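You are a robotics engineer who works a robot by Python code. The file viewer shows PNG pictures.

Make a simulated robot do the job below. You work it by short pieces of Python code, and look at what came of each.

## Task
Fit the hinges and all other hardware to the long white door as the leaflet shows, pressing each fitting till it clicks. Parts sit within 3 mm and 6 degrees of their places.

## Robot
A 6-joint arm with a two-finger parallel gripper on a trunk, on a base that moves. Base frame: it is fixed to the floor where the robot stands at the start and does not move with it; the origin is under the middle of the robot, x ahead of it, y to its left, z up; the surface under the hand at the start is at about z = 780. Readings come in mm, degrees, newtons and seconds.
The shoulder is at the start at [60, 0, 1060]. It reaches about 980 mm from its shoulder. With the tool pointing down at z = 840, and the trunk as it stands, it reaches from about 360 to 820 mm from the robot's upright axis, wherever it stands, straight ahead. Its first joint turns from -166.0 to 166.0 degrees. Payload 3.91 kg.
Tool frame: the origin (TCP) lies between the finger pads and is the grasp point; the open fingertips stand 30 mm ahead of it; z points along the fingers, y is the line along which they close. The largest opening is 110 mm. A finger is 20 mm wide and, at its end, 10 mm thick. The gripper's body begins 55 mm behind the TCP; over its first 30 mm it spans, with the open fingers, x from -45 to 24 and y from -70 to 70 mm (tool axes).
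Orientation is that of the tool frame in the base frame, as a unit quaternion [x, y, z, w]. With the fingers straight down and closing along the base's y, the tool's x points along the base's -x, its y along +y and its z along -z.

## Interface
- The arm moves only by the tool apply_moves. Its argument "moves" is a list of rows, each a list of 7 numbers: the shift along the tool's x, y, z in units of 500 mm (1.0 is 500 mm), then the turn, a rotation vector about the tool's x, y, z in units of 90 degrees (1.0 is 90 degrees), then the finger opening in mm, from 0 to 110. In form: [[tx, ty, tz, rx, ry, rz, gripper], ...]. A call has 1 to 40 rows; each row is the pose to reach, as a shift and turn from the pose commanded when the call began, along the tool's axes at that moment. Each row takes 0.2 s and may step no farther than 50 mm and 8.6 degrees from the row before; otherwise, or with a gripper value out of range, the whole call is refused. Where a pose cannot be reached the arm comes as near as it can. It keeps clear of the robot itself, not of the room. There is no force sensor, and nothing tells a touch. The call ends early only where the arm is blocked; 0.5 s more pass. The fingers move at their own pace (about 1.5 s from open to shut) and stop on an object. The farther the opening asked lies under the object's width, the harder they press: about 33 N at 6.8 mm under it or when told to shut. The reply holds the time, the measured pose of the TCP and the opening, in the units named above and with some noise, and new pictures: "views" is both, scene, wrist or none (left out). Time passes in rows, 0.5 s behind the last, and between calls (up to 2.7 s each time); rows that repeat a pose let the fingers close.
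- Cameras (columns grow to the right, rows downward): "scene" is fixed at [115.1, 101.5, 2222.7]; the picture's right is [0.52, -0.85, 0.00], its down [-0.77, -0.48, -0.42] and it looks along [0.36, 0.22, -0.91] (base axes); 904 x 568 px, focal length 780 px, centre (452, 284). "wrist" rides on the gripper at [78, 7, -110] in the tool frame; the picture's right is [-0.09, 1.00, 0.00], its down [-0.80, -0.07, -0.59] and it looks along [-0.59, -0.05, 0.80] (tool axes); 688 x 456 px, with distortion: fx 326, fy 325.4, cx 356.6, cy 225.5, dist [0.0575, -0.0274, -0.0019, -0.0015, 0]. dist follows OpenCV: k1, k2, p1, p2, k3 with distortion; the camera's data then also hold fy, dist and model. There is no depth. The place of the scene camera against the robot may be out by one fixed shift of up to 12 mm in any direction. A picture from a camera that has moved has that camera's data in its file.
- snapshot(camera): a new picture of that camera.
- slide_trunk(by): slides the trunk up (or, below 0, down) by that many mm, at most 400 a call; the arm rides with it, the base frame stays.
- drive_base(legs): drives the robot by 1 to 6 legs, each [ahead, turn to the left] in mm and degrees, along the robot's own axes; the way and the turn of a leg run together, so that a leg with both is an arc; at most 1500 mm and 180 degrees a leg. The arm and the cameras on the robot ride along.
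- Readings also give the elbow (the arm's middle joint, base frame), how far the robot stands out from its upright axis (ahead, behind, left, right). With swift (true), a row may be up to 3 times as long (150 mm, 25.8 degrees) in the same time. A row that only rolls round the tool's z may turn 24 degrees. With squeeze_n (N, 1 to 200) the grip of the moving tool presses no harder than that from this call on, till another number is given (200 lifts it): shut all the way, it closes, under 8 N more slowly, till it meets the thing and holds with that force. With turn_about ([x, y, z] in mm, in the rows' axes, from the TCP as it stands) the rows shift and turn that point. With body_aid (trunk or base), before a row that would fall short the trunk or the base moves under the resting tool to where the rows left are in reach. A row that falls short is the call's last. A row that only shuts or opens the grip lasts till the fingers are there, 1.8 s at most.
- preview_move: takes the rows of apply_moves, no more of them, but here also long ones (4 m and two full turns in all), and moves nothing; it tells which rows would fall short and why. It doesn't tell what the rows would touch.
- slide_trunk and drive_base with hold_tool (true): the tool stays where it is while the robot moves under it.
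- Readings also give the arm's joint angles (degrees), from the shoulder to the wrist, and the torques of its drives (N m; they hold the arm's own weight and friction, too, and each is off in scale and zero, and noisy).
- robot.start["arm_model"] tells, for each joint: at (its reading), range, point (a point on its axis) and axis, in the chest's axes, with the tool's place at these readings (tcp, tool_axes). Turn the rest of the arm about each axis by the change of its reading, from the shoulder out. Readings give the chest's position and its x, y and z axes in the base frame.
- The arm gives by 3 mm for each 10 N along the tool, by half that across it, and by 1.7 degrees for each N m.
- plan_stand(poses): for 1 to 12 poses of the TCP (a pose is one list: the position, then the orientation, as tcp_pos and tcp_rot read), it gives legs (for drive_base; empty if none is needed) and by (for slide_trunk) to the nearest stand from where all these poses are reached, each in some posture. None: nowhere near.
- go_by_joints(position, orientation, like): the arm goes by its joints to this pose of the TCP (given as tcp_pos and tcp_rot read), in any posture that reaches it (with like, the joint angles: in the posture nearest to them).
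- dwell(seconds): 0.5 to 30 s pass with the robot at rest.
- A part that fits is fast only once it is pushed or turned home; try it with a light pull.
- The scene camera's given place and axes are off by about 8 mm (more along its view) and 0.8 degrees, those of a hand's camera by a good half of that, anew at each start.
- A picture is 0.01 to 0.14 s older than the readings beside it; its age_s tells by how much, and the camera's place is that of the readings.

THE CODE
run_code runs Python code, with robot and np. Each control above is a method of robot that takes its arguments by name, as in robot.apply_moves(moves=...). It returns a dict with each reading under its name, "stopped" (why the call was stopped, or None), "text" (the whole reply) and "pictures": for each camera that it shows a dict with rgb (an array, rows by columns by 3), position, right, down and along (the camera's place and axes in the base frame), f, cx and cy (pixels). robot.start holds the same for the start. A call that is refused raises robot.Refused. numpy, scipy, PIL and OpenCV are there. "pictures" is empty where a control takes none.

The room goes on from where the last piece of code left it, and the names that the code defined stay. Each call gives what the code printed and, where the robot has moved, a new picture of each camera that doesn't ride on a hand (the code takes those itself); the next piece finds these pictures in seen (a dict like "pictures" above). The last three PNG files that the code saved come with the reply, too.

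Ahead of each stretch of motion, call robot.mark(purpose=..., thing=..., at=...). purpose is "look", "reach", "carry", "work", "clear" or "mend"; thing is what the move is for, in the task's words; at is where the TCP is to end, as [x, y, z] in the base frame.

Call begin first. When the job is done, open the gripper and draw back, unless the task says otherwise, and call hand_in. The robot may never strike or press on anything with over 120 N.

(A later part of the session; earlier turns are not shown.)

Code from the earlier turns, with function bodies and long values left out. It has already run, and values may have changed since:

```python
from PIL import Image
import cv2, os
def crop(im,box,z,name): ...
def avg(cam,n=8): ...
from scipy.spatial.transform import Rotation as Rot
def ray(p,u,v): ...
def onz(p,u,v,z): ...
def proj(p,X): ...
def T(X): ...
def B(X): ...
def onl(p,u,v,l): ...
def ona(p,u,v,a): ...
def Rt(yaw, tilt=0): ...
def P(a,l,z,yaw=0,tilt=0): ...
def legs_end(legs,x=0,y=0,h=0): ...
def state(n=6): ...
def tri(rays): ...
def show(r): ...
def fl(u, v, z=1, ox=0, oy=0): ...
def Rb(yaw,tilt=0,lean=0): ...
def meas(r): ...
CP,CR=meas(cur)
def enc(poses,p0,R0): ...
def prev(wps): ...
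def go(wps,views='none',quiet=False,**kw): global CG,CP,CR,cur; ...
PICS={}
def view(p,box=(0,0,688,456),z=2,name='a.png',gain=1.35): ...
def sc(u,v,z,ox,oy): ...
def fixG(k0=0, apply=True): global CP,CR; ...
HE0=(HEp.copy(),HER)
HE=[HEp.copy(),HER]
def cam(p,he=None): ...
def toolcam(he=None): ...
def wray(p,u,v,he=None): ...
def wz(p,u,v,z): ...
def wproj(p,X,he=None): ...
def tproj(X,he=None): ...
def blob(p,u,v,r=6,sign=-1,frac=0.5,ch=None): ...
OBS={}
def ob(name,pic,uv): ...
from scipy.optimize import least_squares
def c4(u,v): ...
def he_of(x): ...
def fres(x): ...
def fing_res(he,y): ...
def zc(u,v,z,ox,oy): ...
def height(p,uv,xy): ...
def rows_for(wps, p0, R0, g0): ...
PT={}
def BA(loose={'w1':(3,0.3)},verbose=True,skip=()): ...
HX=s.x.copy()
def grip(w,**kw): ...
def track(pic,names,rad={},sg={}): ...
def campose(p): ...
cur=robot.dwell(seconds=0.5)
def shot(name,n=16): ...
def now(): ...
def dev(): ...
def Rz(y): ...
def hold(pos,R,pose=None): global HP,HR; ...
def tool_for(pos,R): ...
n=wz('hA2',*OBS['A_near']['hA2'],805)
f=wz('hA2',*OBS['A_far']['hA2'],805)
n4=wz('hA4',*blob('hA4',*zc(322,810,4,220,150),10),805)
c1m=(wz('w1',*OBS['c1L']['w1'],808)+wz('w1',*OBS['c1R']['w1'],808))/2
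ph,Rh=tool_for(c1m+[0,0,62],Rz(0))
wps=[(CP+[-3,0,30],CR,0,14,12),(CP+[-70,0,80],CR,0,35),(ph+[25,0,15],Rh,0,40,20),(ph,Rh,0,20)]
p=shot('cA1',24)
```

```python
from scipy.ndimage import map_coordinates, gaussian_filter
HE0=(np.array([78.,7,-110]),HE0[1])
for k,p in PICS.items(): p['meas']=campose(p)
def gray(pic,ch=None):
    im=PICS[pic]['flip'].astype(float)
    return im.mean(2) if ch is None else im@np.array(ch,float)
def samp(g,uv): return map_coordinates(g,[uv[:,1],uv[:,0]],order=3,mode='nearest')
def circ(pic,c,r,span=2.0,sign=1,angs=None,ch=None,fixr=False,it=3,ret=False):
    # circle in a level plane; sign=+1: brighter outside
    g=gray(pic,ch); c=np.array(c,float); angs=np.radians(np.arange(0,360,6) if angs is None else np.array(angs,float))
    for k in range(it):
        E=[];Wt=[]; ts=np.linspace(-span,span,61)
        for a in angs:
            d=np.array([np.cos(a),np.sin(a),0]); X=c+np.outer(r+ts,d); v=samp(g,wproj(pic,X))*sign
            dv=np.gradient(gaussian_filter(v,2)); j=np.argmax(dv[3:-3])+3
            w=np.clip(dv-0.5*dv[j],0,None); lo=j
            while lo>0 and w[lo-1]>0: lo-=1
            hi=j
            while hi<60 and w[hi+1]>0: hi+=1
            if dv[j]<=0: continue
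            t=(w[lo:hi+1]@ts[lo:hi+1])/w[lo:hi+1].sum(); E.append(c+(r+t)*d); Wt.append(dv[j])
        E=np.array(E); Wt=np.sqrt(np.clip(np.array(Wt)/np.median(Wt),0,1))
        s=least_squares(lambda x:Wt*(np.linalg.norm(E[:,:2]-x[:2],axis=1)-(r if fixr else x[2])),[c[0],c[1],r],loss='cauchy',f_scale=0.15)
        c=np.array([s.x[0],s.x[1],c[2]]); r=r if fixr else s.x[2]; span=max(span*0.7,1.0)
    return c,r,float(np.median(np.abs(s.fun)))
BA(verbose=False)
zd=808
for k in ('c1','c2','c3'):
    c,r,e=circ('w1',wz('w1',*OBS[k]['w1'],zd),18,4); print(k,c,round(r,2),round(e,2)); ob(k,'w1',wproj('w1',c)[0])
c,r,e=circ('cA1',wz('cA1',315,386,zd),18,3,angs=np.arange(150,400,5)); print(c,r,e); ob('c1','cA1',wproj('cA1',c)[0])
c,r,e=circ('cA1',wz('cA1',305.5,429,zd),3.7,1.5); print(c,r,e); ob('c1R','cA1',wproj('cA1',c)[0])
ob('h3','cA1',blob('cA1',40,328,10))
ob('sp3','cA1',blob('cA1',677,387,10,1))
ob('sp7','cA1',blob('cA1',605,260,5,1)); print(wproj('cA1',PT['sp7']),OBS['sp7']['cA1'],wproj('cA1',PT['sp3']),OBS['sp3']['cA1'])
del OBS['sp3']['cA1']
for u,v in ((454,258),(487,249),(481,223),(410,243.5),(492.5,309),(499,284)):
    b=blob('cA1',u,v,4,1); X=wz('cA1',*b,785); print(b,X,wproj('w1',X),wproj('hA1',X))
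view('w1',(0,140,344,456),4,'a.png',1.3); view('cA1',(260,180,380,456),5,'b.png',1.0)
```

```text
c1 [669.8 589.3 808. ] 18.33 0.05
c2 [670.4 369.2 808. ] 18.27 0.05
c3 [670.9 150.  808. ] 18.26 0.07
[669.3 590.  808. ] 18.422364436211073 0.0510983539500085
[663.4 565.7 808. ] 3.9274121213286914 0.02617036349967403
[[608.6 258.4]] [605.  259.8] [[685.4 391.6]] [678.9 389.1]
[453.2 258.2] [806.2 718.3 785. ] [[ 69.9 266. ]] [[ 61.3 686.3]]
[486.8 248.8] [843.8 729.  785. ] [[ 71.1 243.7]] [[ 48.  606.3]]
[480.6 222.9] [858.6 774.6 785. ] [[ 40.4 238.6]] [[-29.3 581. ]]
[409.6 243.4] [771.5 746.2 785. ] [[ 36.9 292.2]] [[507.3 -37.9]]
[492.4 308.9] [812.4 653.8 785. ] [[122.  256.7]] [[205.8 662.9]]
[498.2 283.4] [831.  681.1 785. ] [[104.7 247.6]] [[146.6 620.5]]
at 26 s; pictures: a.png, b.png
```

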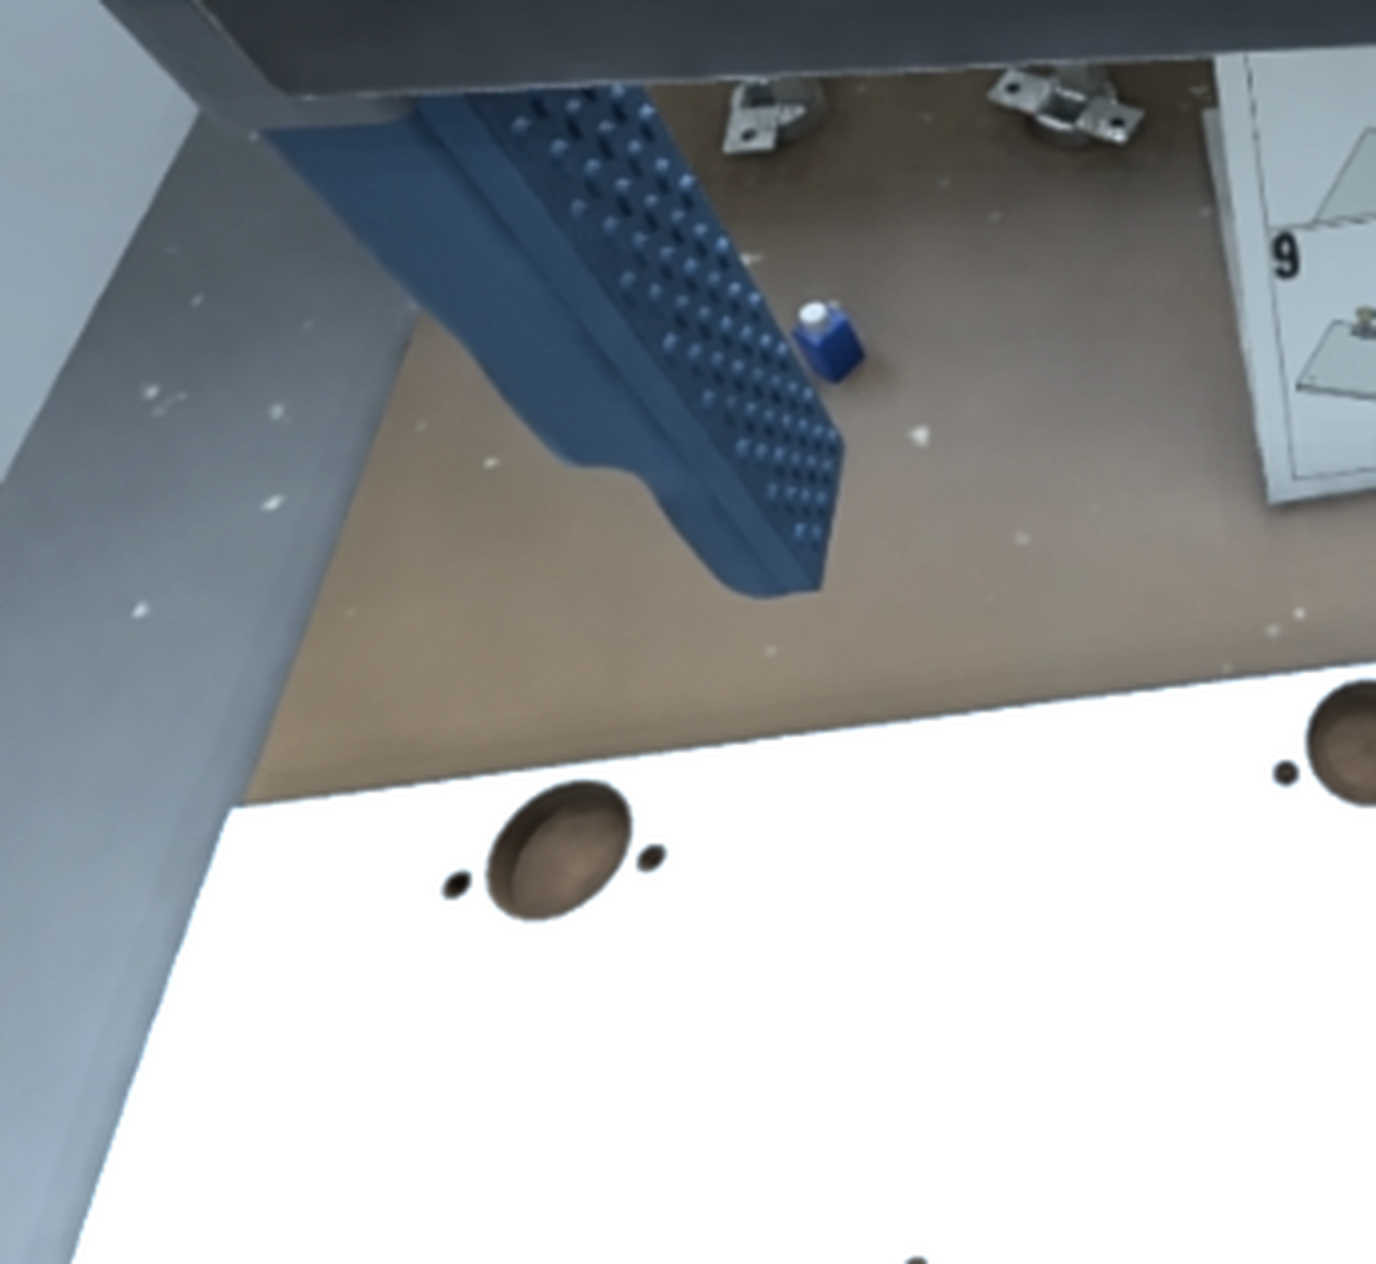

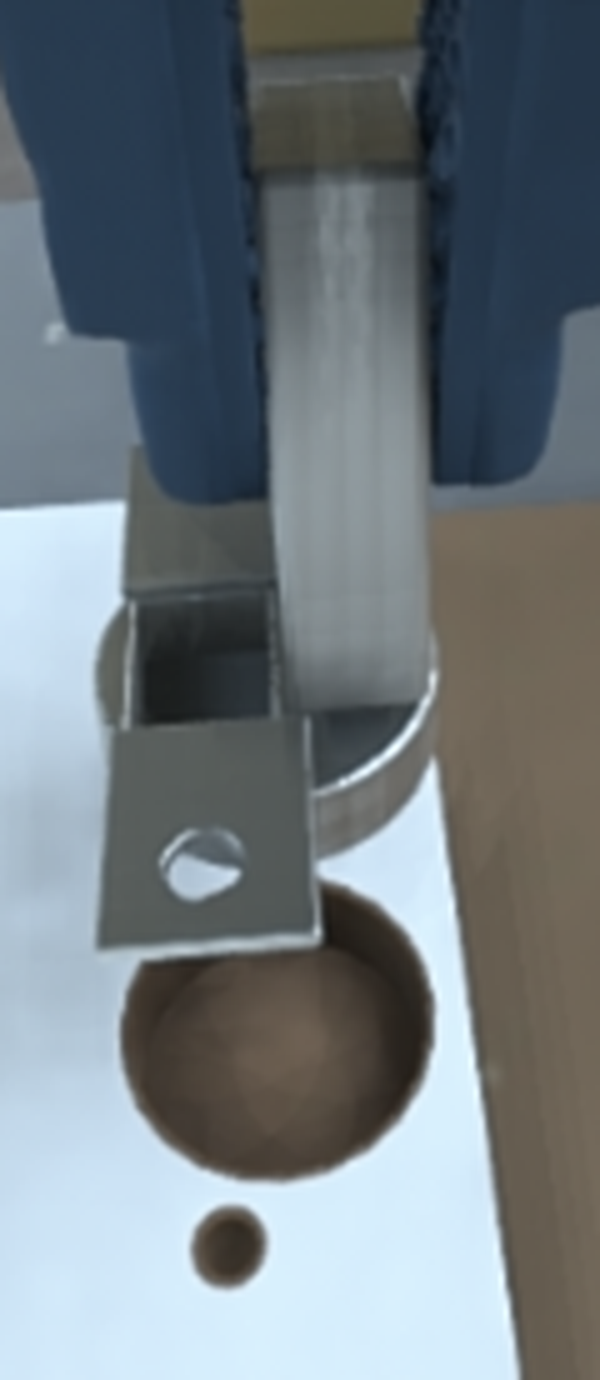

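```python
for k,(a_,b_) in {'sp9':((454,258),(68,265.5)),'sp10':((487,249),(69,242.6)),'sp11':((481,223),(37.5,237.6)),'sp12':((410,243.5),(34.7,292)),'sp13':((492.5,309),(122.3,255.4))}.items():
    ob(k,'cA1',blob('cA1',*a_,4,1)); ob(k,'w1',blob('w1',*b_,4,1))
BA(loose={'w1':(0.7,0.15)})
for z in (806,808,810):
    print(z,[np.round(wz('w1',*OBS[k]['w1'],z)[:2],1).tolist() for k in ('c1','c1L','c1R','c2','c3')],[np.round(wz('cA1',*OBS[k]['cA1'],z)[:2],1).tolist() for k in ('c1','c1R','h3')])
```

```text
he [1.29, -2.16, 5.08, -0.08, 0.44, -0.52, -0.53, 0.89, -1.58] sd [0.46, 0.37, 1.09, 0.1, 0.12, 0.11] cost 21.0 72
  cA1 [0.04, -0.03, 0.08, -0.0, -0.07, -0.01]
  hA1 [-0.0, 0.29, 0.35, 0.07, -0.04, 0.07]
  hA2 [0.15, -0.27, -0.68, -0.11, -0.01, 0.01]
  hA3 [-0.01, 0.19, 0.15, 0.01, -0.0, 0.01]
  hA4 [-0.18, -0.2, -0.08, -0.01, 0.02, -0.01]
  w1 [-0.05, 0.19, -0.28, 0.16, 0.11, -0.13]
  A_near [944.6 578.3 805. ] [0.3, 0.9, 1.0, 0.6]
  A_far [994.8 576.6 802.9] [0.9, 1.0]
  B_l [960.8 475.7 803.3] [0.7, 0.8, 0.5, 0.5, 0.8]
  B_r [935.7 434.  803. ] [0.8, 0.6, 0.1]
  sp1 [923.6 505.1 790.2] [0.4, 0.8, 0.4, 0.4, 1.0]
  sp2 [903.2 484.6 790. ] [0.2, 0.8, 0.4]
  sp3 [893.  578.3 788.3] [0.8, 0.9]
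  B_dot [954.9 450.8 830.3] [0.2, 0.7, 0.4, 0.9]
  sp4 [1001.6  541.8  789.5] [0.9, 0.8, 0.3]
  sp5 [983.4 541.9 790.1] [0.8, 0.8, 0.4, 0.5]
  sp6 [993.8 642.4 790.6] [1.0, 1.4, 0.6, 0.5]
  sp7 [948.3 707.  781.4] [1.4, 2.1, 0.9]
  sp8 [894.5 404.3 791.6] [0.9, 0.2]
  c1 [669.6 590.9 806.1] [0.9, 0.3]
  c1R [663.6 566.  806.6] [0.9, 0.3]
  sp9 [813.7 730.3 774.8] [0.3, 0.6]
  sp10 [853.5 741.6 774.9] [0.3, 0.5]
  sp11 [868.8 789.4 775. ] [0.2, 0.6]
  sp12 [776.4 757.5 776.4] [0.2, 0.8]
  sp13 [814.3 654.7 784.2] [0.4, 0.4]
806 [[669.7, 590.1], [663.7, 614.8], [663.9, 565.3], [670.6, 368.5], [671.5, 147.1]] [[669.4, 590.9], [663.3, 566.3], [474.5, 652.1]]
808 [[669.0, 589.0], [663.0, 613.6], [663.2, 564.4], [669.9, 368.7], [670.8, 148.5]] [[669.5, 589.8], [663.5, 565.3], [476.7, 650.3]]
810 [[668.3, 588.0], [662.3, 612.4], [662.5, 563.5], [669.2, 368.8], [670.0, 149.8]] [[669.6, 588.6], [663.6, 564.4], [478.8, 648.4]]
at 26 s; pictures: none, as the robot has not moved
```

```python
GROUP={'mat':['sp1','sp2','sp3','sp4','sp5','sp6','sp8','sp13'],'tab':['sp7','sp9','sp10','sp11','sp12'],'door':['c1','c1L','c1R','c2','c2L','c2R','c3','c3L','c3R','h1','h2','h3','h4','h5'],'fl':['A_near','A_far','B_l','B_r']}
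ZG={}; PCOR={}
def BA(loose={'w1':(0.7,0.15)},verbose=True,skip=(),sig=(0.4,0.08),intr=0):
    grp={k:g for g,ks in GROUP.items() for k in ks}
    names=[k for k,o in OBS.items() if len(o)>1 and k not in skip]
    gs=sorted({grp[k] for k in names if k in grp})
    pics=sorted({pc for k in names for pc in OBS[k]})
    X0=np.array([PT[k] if k in PT else tri([wray(pc,*uv) for pc,uv in OBS[k].items()])[0] for k in names])
    idx={pc:[(i,OBS[k][pc]) for i,k in enumerate(names) if pc in OBS[k]] for pc in pics}
    gi=np.array([(i,gs.index(grp[k])) for i,k in enumerate(names) if k in grp])
    o=9+6*len(pics); o2=o+len(gs)+3
    def res(x):
        he=he_of(x); out=[fing_res(he,x[6:9]),x[:3]/4,x[3:6]/0.5]
        X=x[o2:].reshape(-1,3); fi=x[o2-3:o2]
        out+=[(X[gi[:,0],2]-x[o:o2-3][gi[:,1]])/0.25, fi/(np.array([1,2,2])*max(intr,1e-3))]
        for j,pc in enumerate(pics):
            d=x[9+6*j:15+6*j]; t,R=PICS[pc]['meas']; sp,sr=loose.get(pc,sig)
            q={'meas':(t+d[:3],Rot.from_rotvec(d[3:],degrees=True)*R)}
            ii=[i for i,_ in idx[pc]]; uv=np.array([u for _,u in idx[pc]])
            pr=wproj(q,X[ii],he); pr=(pr-[330.4,229.5])*(1+fi[0]/100)+[330.4,229.5]+fi[1:]
            out+= [((pr-uv)/0.3).ravel(),d[:3]/sp,d[3:]/sr]
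        return np.concatenate(out)
    x0=np.concatenate([HX,np.zeros(6*len(pics)),[X0[gi[gi[:,1]==j,0],2].mean() for j in range(len(gs))],np.zeros(3),X0.ravel()])
    s=least_squares(res,x0,loss='soft_l1',f_scale=2,x_scale='jac')
    J=s.jac; sd=np.sqrt(np.diag(np.linalg.pinv(J.T@J)))
    HX[:]=s.x[:9]; HE[:]=he_of(s.x); X=s.x[o2:].reshape(-1,3)
    for k,x in zip(names,X): PT[k]=x
    for j,g in enumerate(gs): ZG[g]=s.x[o+j]
    for j,pc in enumerate(pics): PCOR[pc]=s.x[9+6*j:15+6*j]
    print('he',np.round(HX,2).tolist(),'sd',np.round(sd[:6],2).tolist(),'cost',round(s.cost,1),len(s.fun)-len(s.x),{g:round(z,1) for g,z in ZG.items()},'intr',np.round(s.x[o2-3:o2],2).tolist())
    if verbose:
        for j,pc in enumerate(pics): print(' ',pc,np.round(s.x[9+6*j:15+6*j],2).tolist())
    if verbose>1:
        for k,x in zip(names,X): print(' ',k,x,[round(float(np.linalg.norm(wproj(pc,x)[0]-uv)),1) for pc,uv in OBS[k].items()])
BA(intr=1); BA(verbose=2)
```

```text
he [0.69, -1.54, 5.68, 0.11, 0.61, -0.42, -0.57, 0.79, -1.1] sd [0.69, 0.46, 1.45, 0.14, 0.25, 0.11] cost 21.8 87 {'door': np.float64(809.0), 'fl': np.float64(803.2), 'mat': np.float64(789.7), 'tab': np.float64(780.8)} intr [-0.31, 1.84, 0.96]
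  cA1 [0.09, 0.01, 0.25, 0.01, -0.06, 0.01]
  hA1 [-0.14, 0.41, 0.53, 0.04, -0.01, 0.04]
  hA2 [0.32, -0.44, -0.82, -0.07, -0.0, 0.03]
  hA3 [-0.04, 0.2, 0.13, 0.0, -0.01, 0.01]
  hA4 [-0.2, -0.24, -0.14, 0.0, 0.01, -0.01]
  w1 [-0.05, 0.14, -0.32, 0.05, 0.14, -0.18]
he [1.13, -2.09, 4.96, -0.08, 0.46, -0.49, -0.55, 0.83, -1.88] sd [0.48, 0.38, 1.19, 0.11, 0.13, 0.11] cost 25.6 87 {'door': np.float64(808.1), 'fl': np.float64(802.8), 'mat': np.float64(789.3), 'tab': np.float64(780.1)} intr [-0.0, 0.0, 0.0]
  cA1 [-0.09, -0.18, 0.23, 0.03, -0.04, 0.01]
  hA1 [-0.34, 0.58, 0.87, 0.06, -0.0, 0.05]
  hA2 [0.33, -0.45, -0.72, -0.07, -0.0, 0.02]
  hA3 [0.09, 0.12, 0.07, -0.0, -0.01, 0.01]
  hA4 [-0.07, -0.31, -0.2, -0.0, 0.0, -0.01]
  w1 [0.27, 0.96, -0.48, 0.05, 0.15, -0.21]
  A_near [946.4 578.3 802.9] [0.8, 1.1, 1.0, 0.3]
  A_far [995.3 576.6 802.8] [1.0, 0.9]
  B_l [961.4 475.3 802.8] [0.7, 0.8, 0.5, 0.5, 0.7]
  B_r [936.  433.6 802.7] [0.8, 0.6, 0.2]
  sp1 [924.1 504.7 789.4] [0.6, 0.7, 0.6, 0.6, 0.9]
  sp2 [903.6 484.1 789.3] [0.4, 0.7, 0.5]
  sp3 [892.5 578.5 789.2] [1.1, 0.8]
  B_dot [955.3 450.4 830.1] [0.1, 0.7, 0.4, 0.8]
  sp4 [1002.   541.7  789.3] [0.9, 0.8, 0.3]
  sp5 [984.2 541.7 789.3] [0.9, 0.9, 0.3, 0.6]
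  sp6 [995.3 642.9 789.4] [1.4, 1.3, 0.3, 0.8]
  sp7 [949.6 708.1 780.1] [2.0, 2.2, 0.5]
  sp8 [895.4 402.2 789.4] [0.3, 0.7]
  c1 [669.4 589.8 808.1] [0.8, 0.1]
  c1R [663.4 565.3 808.2] [0.9, 0.1]
  sp9 [810.4 724.8 780. ] [0.3, 0.4]
  sp10 [849.4 735.9 780. ] [0.4, 0.4]
  sp11 [864.5 782.8 780. ] [0.4, 0.6]
  sp12 [774.6 753.2 780. ] [0.2, 0.5]
  sp13 [810.8 650.5 789.3] [0.3, 0.1]
at 26 s; pictures: none, as the robot has not moved
```

```python
def corr(pc):
    d=PCOR.get(pc,np.zeros(6)); t,R=PICS[pc]['meas']; return {'meas':(t+d[:3],Rot.from_rotvec(d[3:],degrees=True)*R)}
def ring(c,r,n=48): 
    a=np.linspace(0,2*np.pi,n+1); return np.array(c,float)+r*np.stack([np.cos(a),np.sin(a),0*a],1)
def rect(x0,x1,y0,y1,z): return np.array([[x0,y0,z],[x1,y0,z],[x1,y1,z],[x0,y1,z],[x0,y0,z]],float)
def boxl(x0,x1,y0,y1,z0,z1): return [rect(x0,x1,y0,y1,z0),rect(x0,x1,y0,y1,z1)]+[np.array([[x,y,z0],[x,y,z1]],float) for x in (x0,x1) for y in (y0,y1)]
HS=24.4
def hinge_model():
    return [rect(-9.5,9.5,-32.5,32.5,0),ring([0,HS,0],3),ring([0,-HS,0],3),ring([6,0,-1.5],17.5),ring([6,0,-13.5],17.5),rect(-6.8,6.8,-8,8,0)]+boxl(8.2,22.2,-8,8,-1.5,59.5)
def overlay(pic,items,box,z,name,gain=1.0,pose=None):
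    p=PICS[pic]; im=np.clip(p['flip'].astype(float)*gain,0,255).astype(np.uint8)
    im=np.array(Image.fromarray(im).crop(box).resize((int((box[2]-box[0])*z),int((box[3]-box[1])*z)),Image.BICUBIC))
    for lines,pos,R,col in items:
        for ln in lines:
            q=(wproj(pose or pic,R.apply(ln)+pos)-box[:2]+.5)*z-.5
            cv2.polylines(im,[np.round(q*16).astype(np.int32)],False,col,1,cv2.LINE_AA,4)
    Image.fromarray(im).save(name); return im
I3=Rot.identity()
q=corr('hA2'); n=wz(q,*OBS['A_near']['hA2'],802.8); f=wz(q,*OBS['A_far']['hA2'],802.8)
yw=np.degrees(np.arctan2((f-n)[1],(f-n)[0])); hp=(n+f)/2+[0,0,0.7]; print(hp,yw,np.linalg.norm(f-n))
overlay('hA2',[(hinge_model(),hp,Rz(yw-90),(255,0,0))],(275,240,365,395),8,'a.png',pose=q)
hold(hp,Rz(yw-90),corr('hA4')['meas'])
def held(pic): t,R=PICS[pic]['meas']; return t+R.apply(HP),R*HR
overlay('hA4',[(hinge_model(),*held('hA4'),(255,0,0))],(265,180,365,385),7,'b.png')
overlay('cA1',[(hinge_model(),*held('cA1'),(255,0,0))],(265,180,365,385),7,'c.png')
```

```text
[970.8 577.4 803.5] -2.0658457472122076 49.02541983206389
at 26 s; pictures: a.png, b.png, c.png
```

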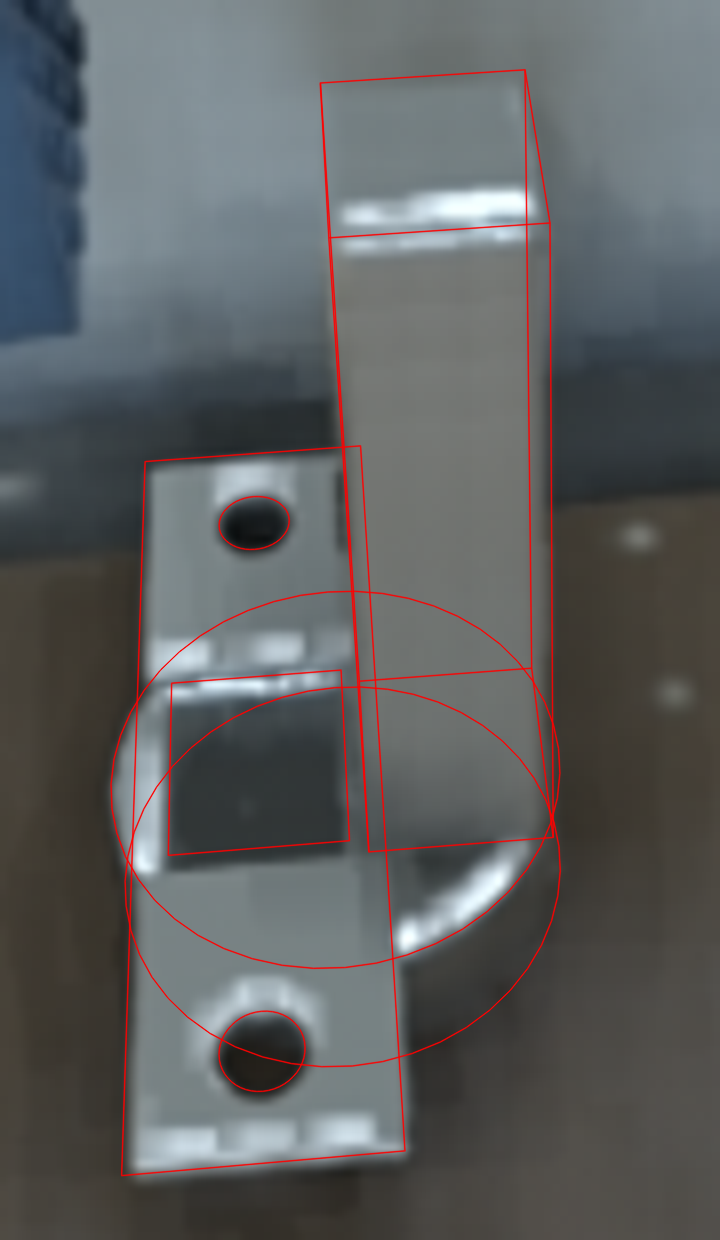

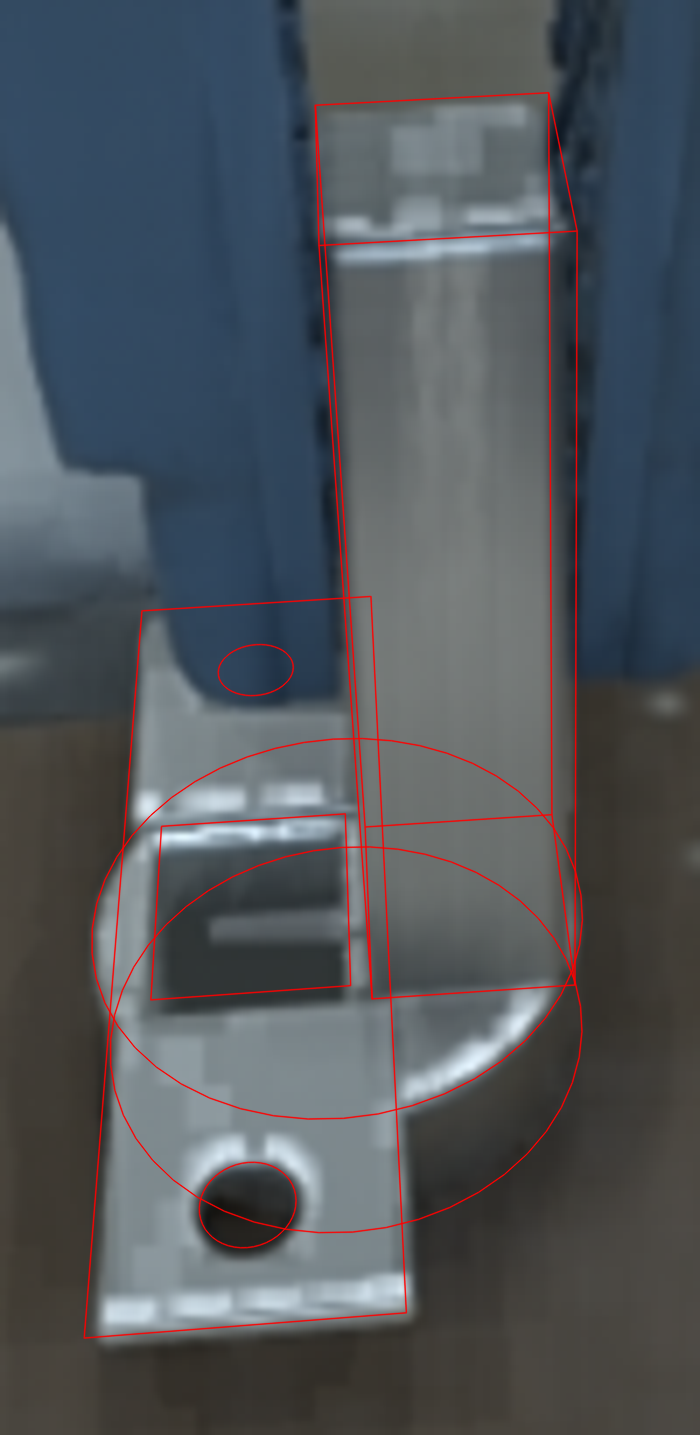

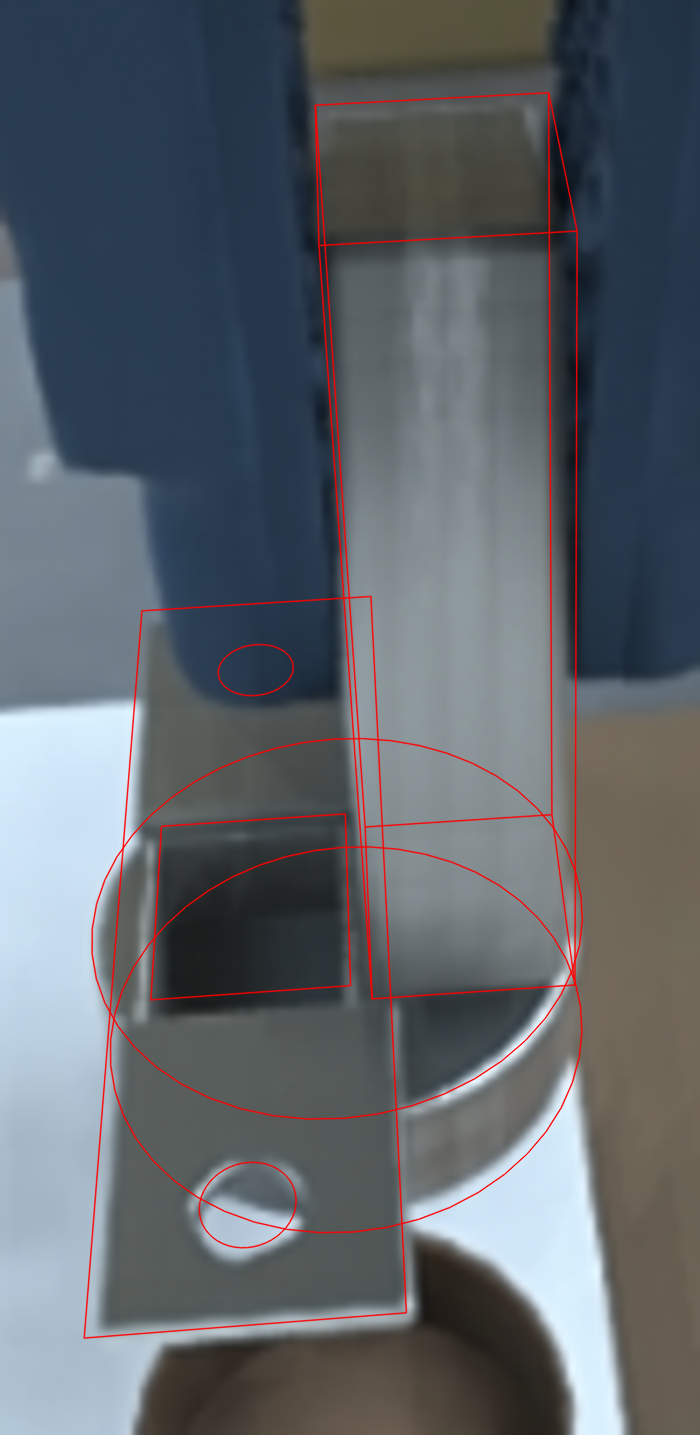

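```python
q=corr('w1')
DW={k:wz(q,*OBS[k]['w1'],808.1) for k in ('c1','c1L','c1R','c2','c2L','c2R','c3','c3L','c3R','h2')}
d=DW['c1']-DW['c3']; DY=np.degrees(np.arctan2(d[1],d[0]))-90; print(DW,DY,np.linalg.norm(d)/2)
# square the hinge to the pads
xh=HR.apply([1,0,0]); print(xh.round(4).tolist())
rv=np.cross(xh,[0,-1,0]); HR=Rot.from_rotvec(rv)*HR
t,R=PICS['cA1']['meas']; o,dd=wray('cA1',*zc(250,1207,7,265,180)); hp,hR=held('cA1')
Xh=o+dd*(hp[2]-0.7-o[2])/dd[2]; print('hole seen vs model',Xh-(hp+hR.apply([0,-HS,-0.7])))
HP=HP+R.inv().apply((Xh-(hp+hR.apply([0,-HS,-0.7])))*[1,1,0]); print(HP,hR.as_rotvec(degrees=True))
c1=wz('cA1',*OBS['c1']['cA1'],808.1); tgt=c1+Rz(DY).apply([-6,0,0]); print(tgt)
def devs():
    t,R=now(); return t-CP,R*CR.inv()
def cmd_for(pos,R,dv=None):
    dp,dR=dv or devs(); pt,Rt_=tool_for(pos,R); return pt-dp,dR.inv()*Rt_
pc_,Rc_=cmd_for(tgt+[0,0,17.5],Rz(DY))
go([(pc_,Rc_,0,15)])
p=shot('cA2',24); print(held('cA2')[0]-tgt,held('cA2')[1].as_rotvec(degrees=True))
def door_model(): return [ring([6,0,0],18.35),ring([0,HS,0],3.9),ring([0,-HS,0],3.9)]
overlay('cA2',[(hinge_model()[:5],*held('cA2'),(255,0,0)),(door_model(),tgt,Rz(DY),(0,255,0))],(265,270,365,410),9,'a.png')
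```

```text
{'c1': array([669.4, 589.8, 808.1]), 'c1L': array([663.5, 614.3, 808.1]), 'c1R': array([663.5, 565.2, 808.1]), 'c2': array([669.2, 369.7, 808.1]), 'c2L': array([663.3, 394.2, 808.1]), 'c2R': array([663.3, 345.2, 808.1]), 'c3': array([669.1, 150. , 808.1]), 'c3L': array([663.2, 174.4, 808.1]), 'c3R': array([663.1, 125.6, 808.1]), 'h2': array([561.8, 250. , 808.1])} -0.039037503609279156 219.8743900933977
[0.0064, -1.0, -0.0008]
hole seen vs model [-0.   0.3 -0.1]
[13.8 15.1 50.1] [-0.2  0.3 -0.1]
[663.5 589.9 808.1]
cmd [678.  583.1 878.9] dev [1.52, 0.76, -1.24] rot [-0.23, 0.02, -0.03] w 13.3 j [-3.9, 34.4, 0.0, 114.6, 35.2, 35.5, -118.5] t 27.7
[-0.  -1.5 17.6] [-0.1 -0.3 -0.1]
at 28 s; pictures: scene, a.png
```

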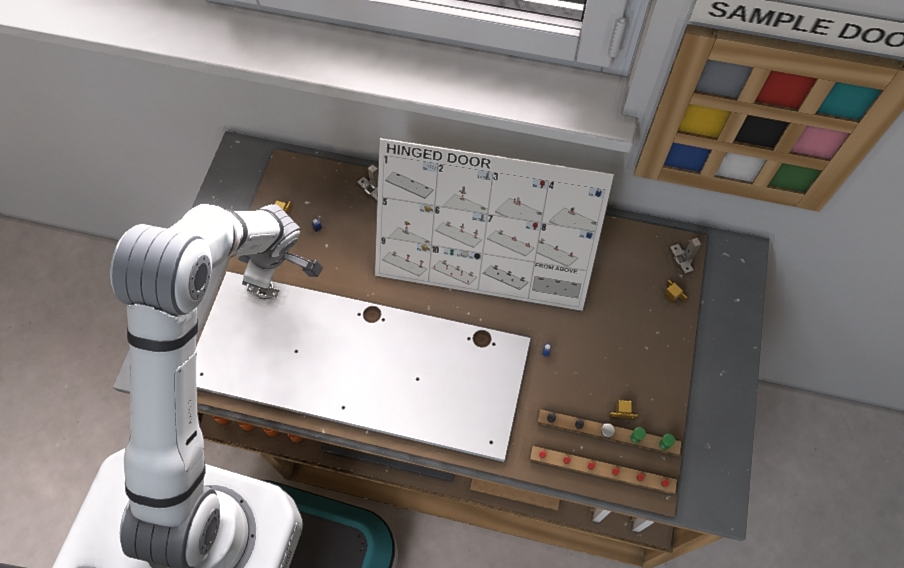

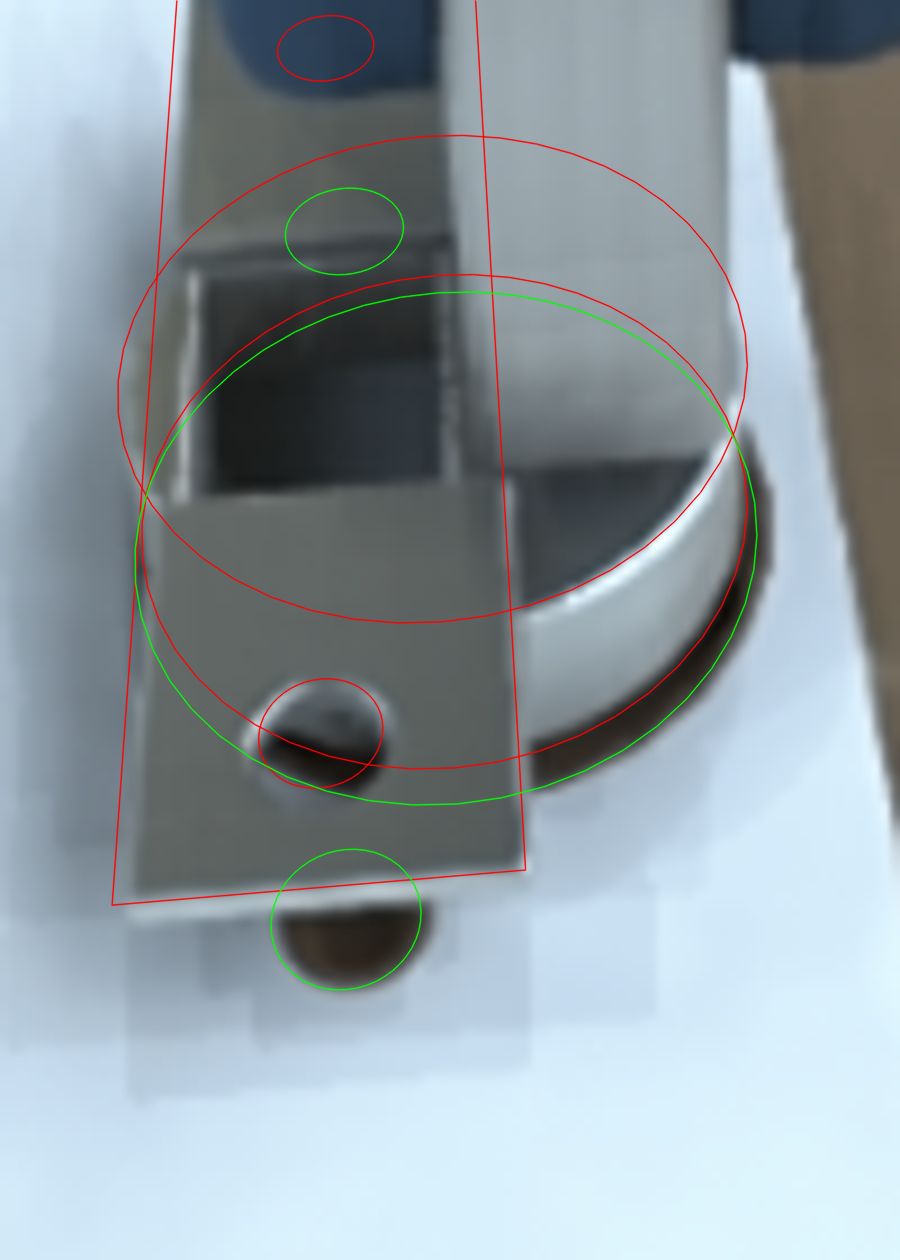

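```python
def st(tag=''):
    t,R=now(); print(tag,'camdev',np.round(t-CP,2).tolist(),'rot',np.round((R*CR.inv()).as_rotvec(degrees=True),2).tolist(),'part',np.round(t+R.apply(HP),2).tolist(),'tq',cur['joint torques'])
st()
tgt=tgt+[0.5,0,0]
base=CP+[0.7,1.5,0]
go([(base+[0,0,-3],CR,0,3,1),(base+[0,0,-12],CR,0,4)]); st()
p=shot('cA3',16)
overlay('cA3',[(hinge_model()[:5],*held('cA3'),(255,0,0)),(door_model(),tgt,Rz(DY),(0,255,0))],(265,270,365,410),9,'a.png')
```

```text
camdev [0.23, 1.42, -1.3] rot [-0.27, 0.07, -0.06] part [663.46, 588.32, 825.71] tq [-0.25, -20.2, -1.11, -8.11, 0.14, 0.07, 0.24]
cmd [678.7 584.6 866.9] dev [1.04, 0.56, -3.04] rot [-0.21, 0.15, 0.15] w 13.3 j [-4.1, 35.9, 0.0, 114.6, 36.4, 34.3, -119.8] t 29.2
 camdev [0.15, 2.96, -2.11] rot [-0.27, 0.11, -0.05] part [664.04, 591.35, 812.91] tq [0.63, -21.01, -0.69, -7.35, 0.09, 0.24, 0.17]
at 29 s; pictures: scene, a.png
```

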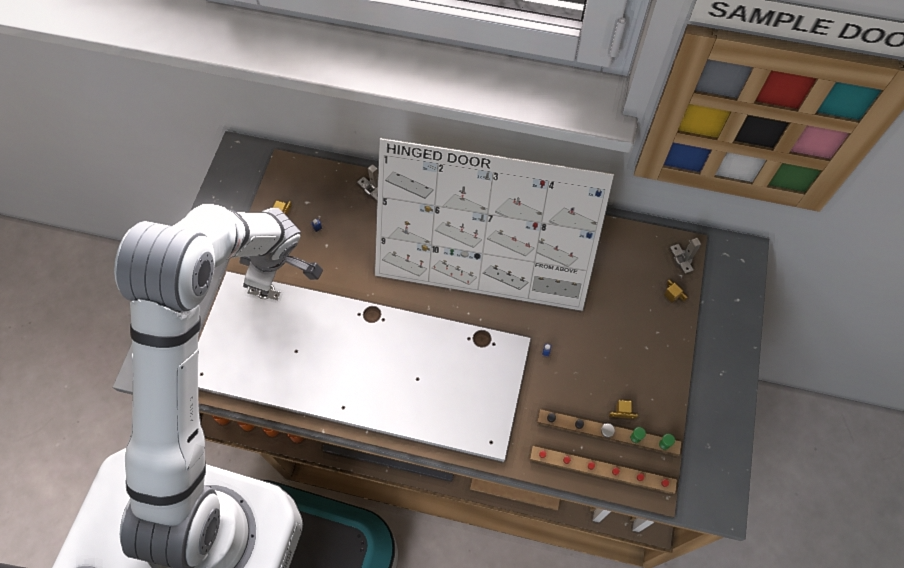

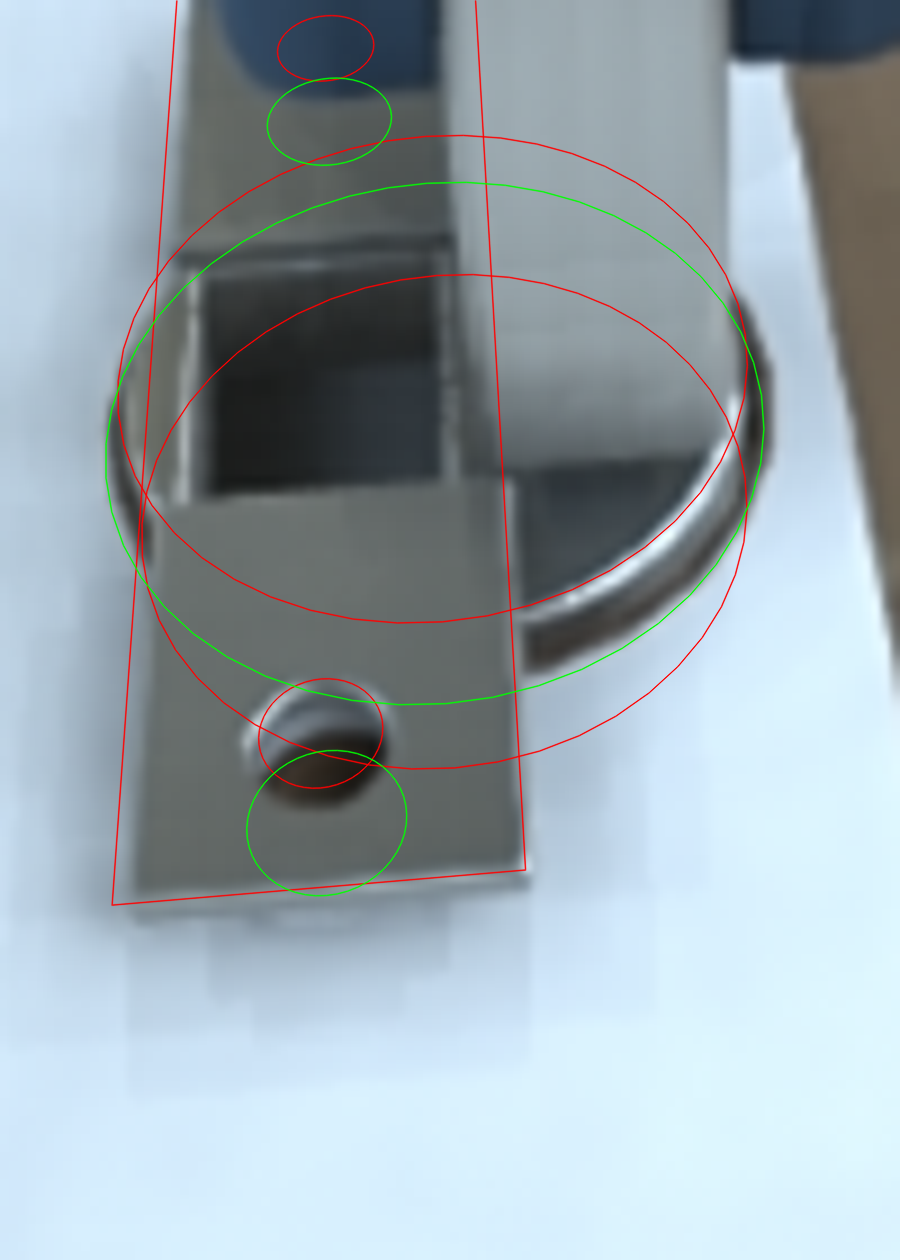

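```python
robot.mark(purpose='work',thing='hinge',at=list(B(CP+[0,0,-5])))
go([(CP+[0,0,-9],CR,0,3)]); st()
p=shot('cA4',16)
overlay('cA4',[(hinge_model()[:5],*held('cA4'),(255,0,0)),(door_model(),tgt,Rz(DY),(0,255,0))],(265,180,365,410),6,'a.png')
```

```text
cmd [678.7 584.6 857.9] dev [1.35, 1.82, 5.36] rot [-0.03, 0.14, 0.08] w 13.3 j [-4.0, 36.4, 0.0, 114.2, 36.6, 34.4, -120.0] t 30.3
 camdev [1.38, 1.72, 4.1] rot [-0.16, 0.27, -0.11] part [665.12, 590.23, 810.17] tq [2.02, -13.99, -0.55, -2.42, -0.68, -0.58, 0.15]
at 30 s; pictures: scene, a.png
```

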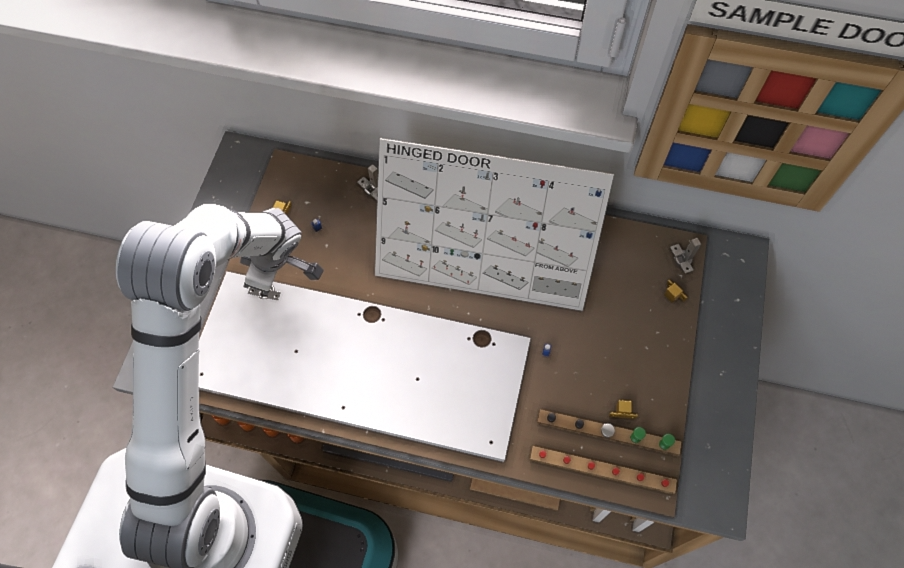

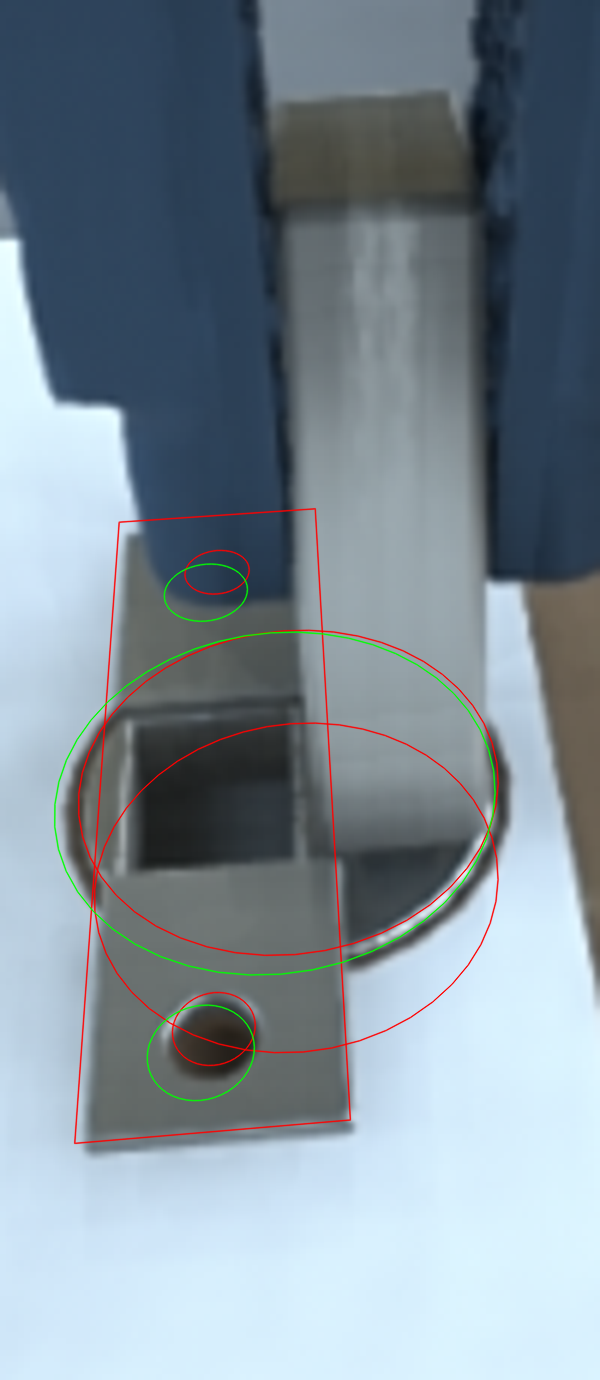

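```python
z0=CP.copy()
go([(z0+[0,0,-4],CR,0,3)]); st('press'); shot('cA5',12)
go([(z0+[0,0,8.5],CR,0,5)]); st('pull')
p=shot('cA6',16)
def diffpic(a,b,box,z,name='a.png'):
    ims=[np.array(Image.fromarray(PICS[k]['flip']).crop(box).resize((int((box[2]-box[0])*z),int((box[3]-box[1])*z)),Image.BICUBIC)) for k in ([a]+list(b) if not isinstance(b,str) else (a,b))]
    Image.fromarray(np.concatenate(ims,1)).save(name)
diffpic('cA4',['cA5','cA6'],(265,180,365,410),5)
```

```text
cmd [678.7 584.6 853.9] dev [1.35, 1.82, 9.26] rot [-0.03, 0.14, 0.08] w 13.3 j [-4.0, 36.5, 0.0, 114.1, 36.5, 34.4, -119.9] t 31.2
press camdev [1.45, 1.72, 7.99] rot [-0.16, 0.23, -0.12] part [665.22, 590.22, 810.05] tq [0.58, -9.32, -0.37, -1.53, -0.66, -0.99, 0.14]
cmd [678.7 584.6 866.4] dev [0.76, 0.33, -0.74] rot [-0.21, 0.15, 0.15] w 13.3 j [-4.1, 35.9, 0.0, 114.4, 36.3, 34.4, -119.7] t 32.6
pull camdev [1.47, -0.03, -0.67] rot [-0.31, 0.08, -0.07] part [665.38, 588.33, 813.84] tq [0.57, -21.58, -0.74, -7.26, 0.16, 0.26, 0.33]
at 33 s; pictures: scene, a.png
```

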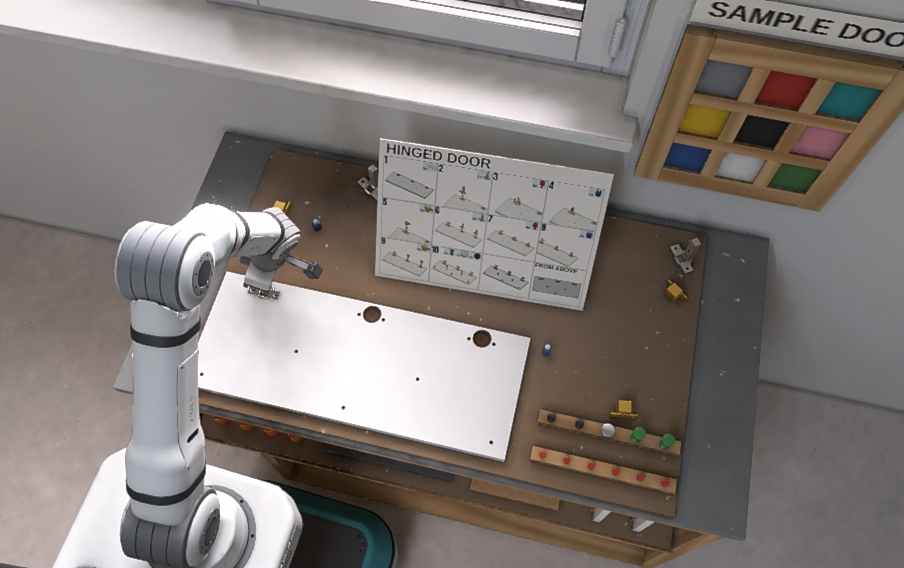

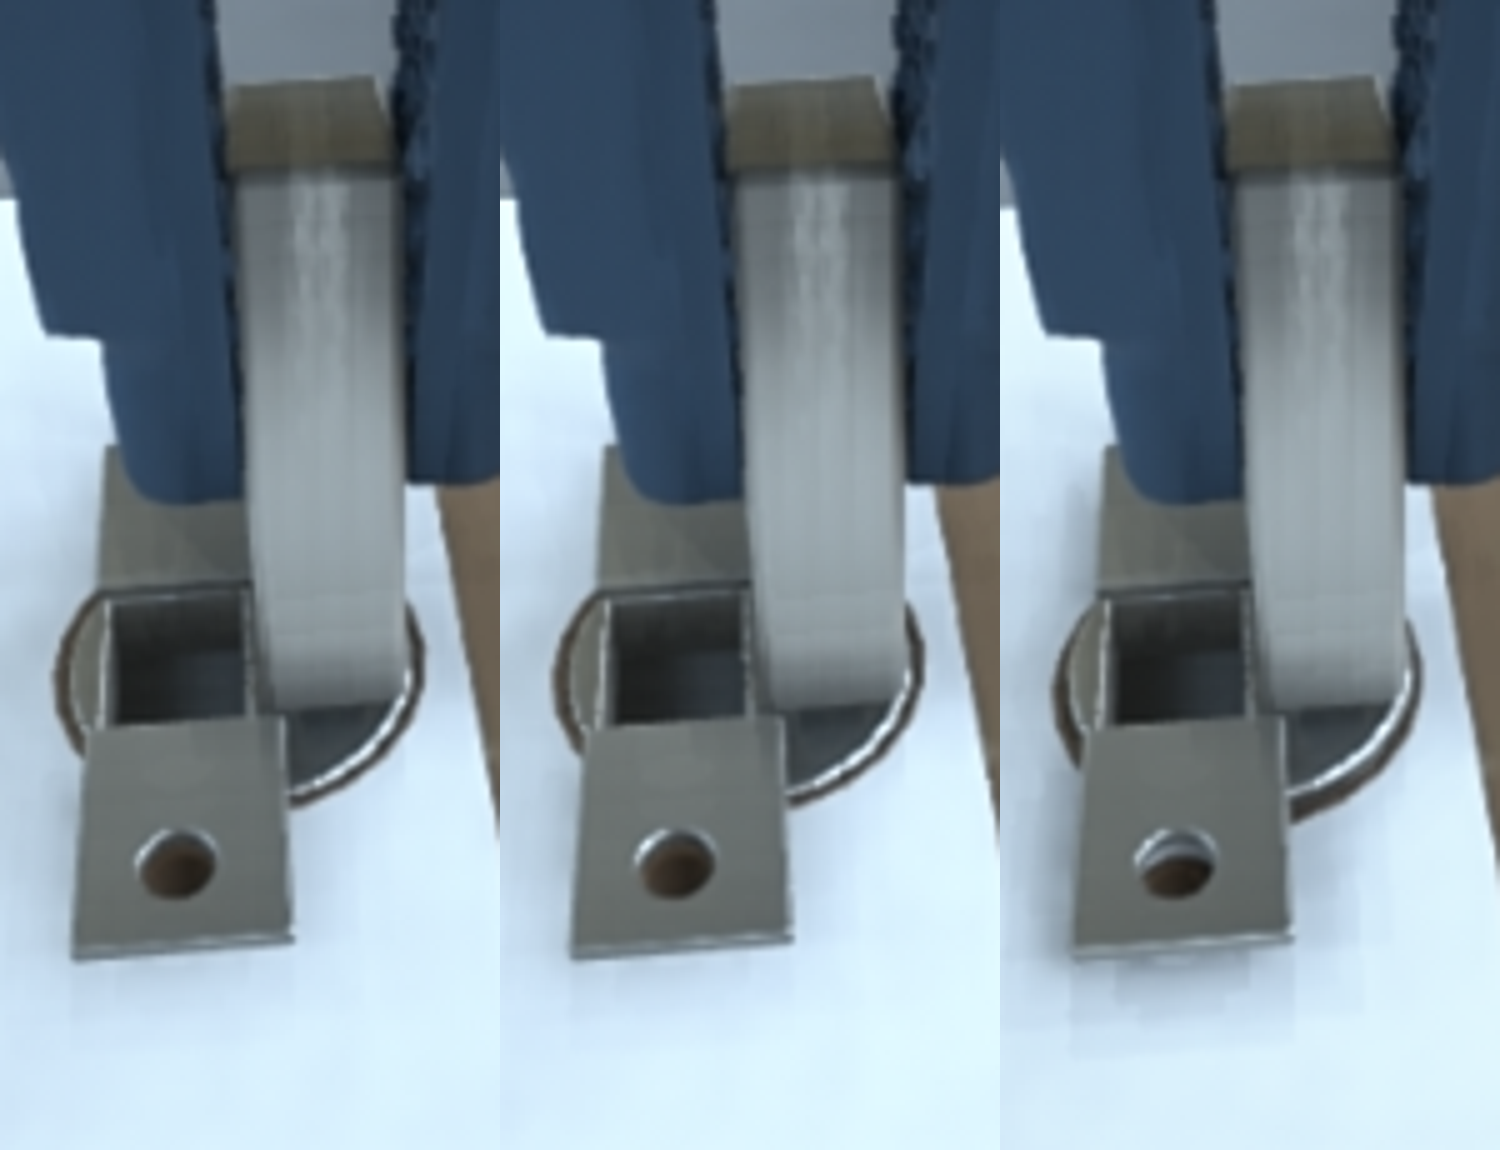

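```python
N0=np.array([678.7,584.6,864.2])
def lean_dir(R):
    zt=R.apply([0,0,1]); C=0.15*np.eye(3)+0.15*np.outer(zt,zt); d=C@np.array([0,0,-1.]); return d/-d[2]
dn=lean_dir(CR); print(dn)
robot.mark(purpose='work',thing='hinge',at=list(B(N0)))
go([(N0+[0,0,12],CR,0,8)],quiet=True)
go([(N0+[0,0,1],CR,0,6,1),(N0+dn*16,CR,0,4)]); st('press'); shot('cA7',12)
go([(N0+[0,0,1.5],CR,0,6)]); st('pull'); shot('cA8',12)
diffpic('cA5',['cA7','cA8'],(265,180,365,410),5)
```

```text
[ 0.   0.2 -1. ]
cmd [678.7 587.3 848.2] dev [1.75, -2.49, 12.8] rot [0.31, 0.25, 0.1] w 14.0 j [-4.0, 37.0, 0.0, 114.0, 37.2, 34.3, -120.6] t 35.2
press camdev [0.87, 0.07, 13.0] rot [0.2, 0.43, -0.03] part [664.48, 591.58, 809.39] tq [-1.66, -6.87, -0.72, 0.04, -0.41, -1.3, 0.12]
cmd [678.7 584.6 865.7] dev [1.33, 0.37, -0.7] rot [-0.11, 0.22, 0.16] w 13.3 j [-4.1, 36.0, 0.0, 114.5, 36.6, 34.4, -119.9] t 36.4
pull camdev [0.62, 0.9, -1.19] rot [-0.07, 0.17, 0.05] part [664.41, 589.45, 812.62] tq [0.36, -21.61, -1.19, -7.21, 0.19, 0.29, 0.2]
at 36 s; pictures: scene, a.png
```

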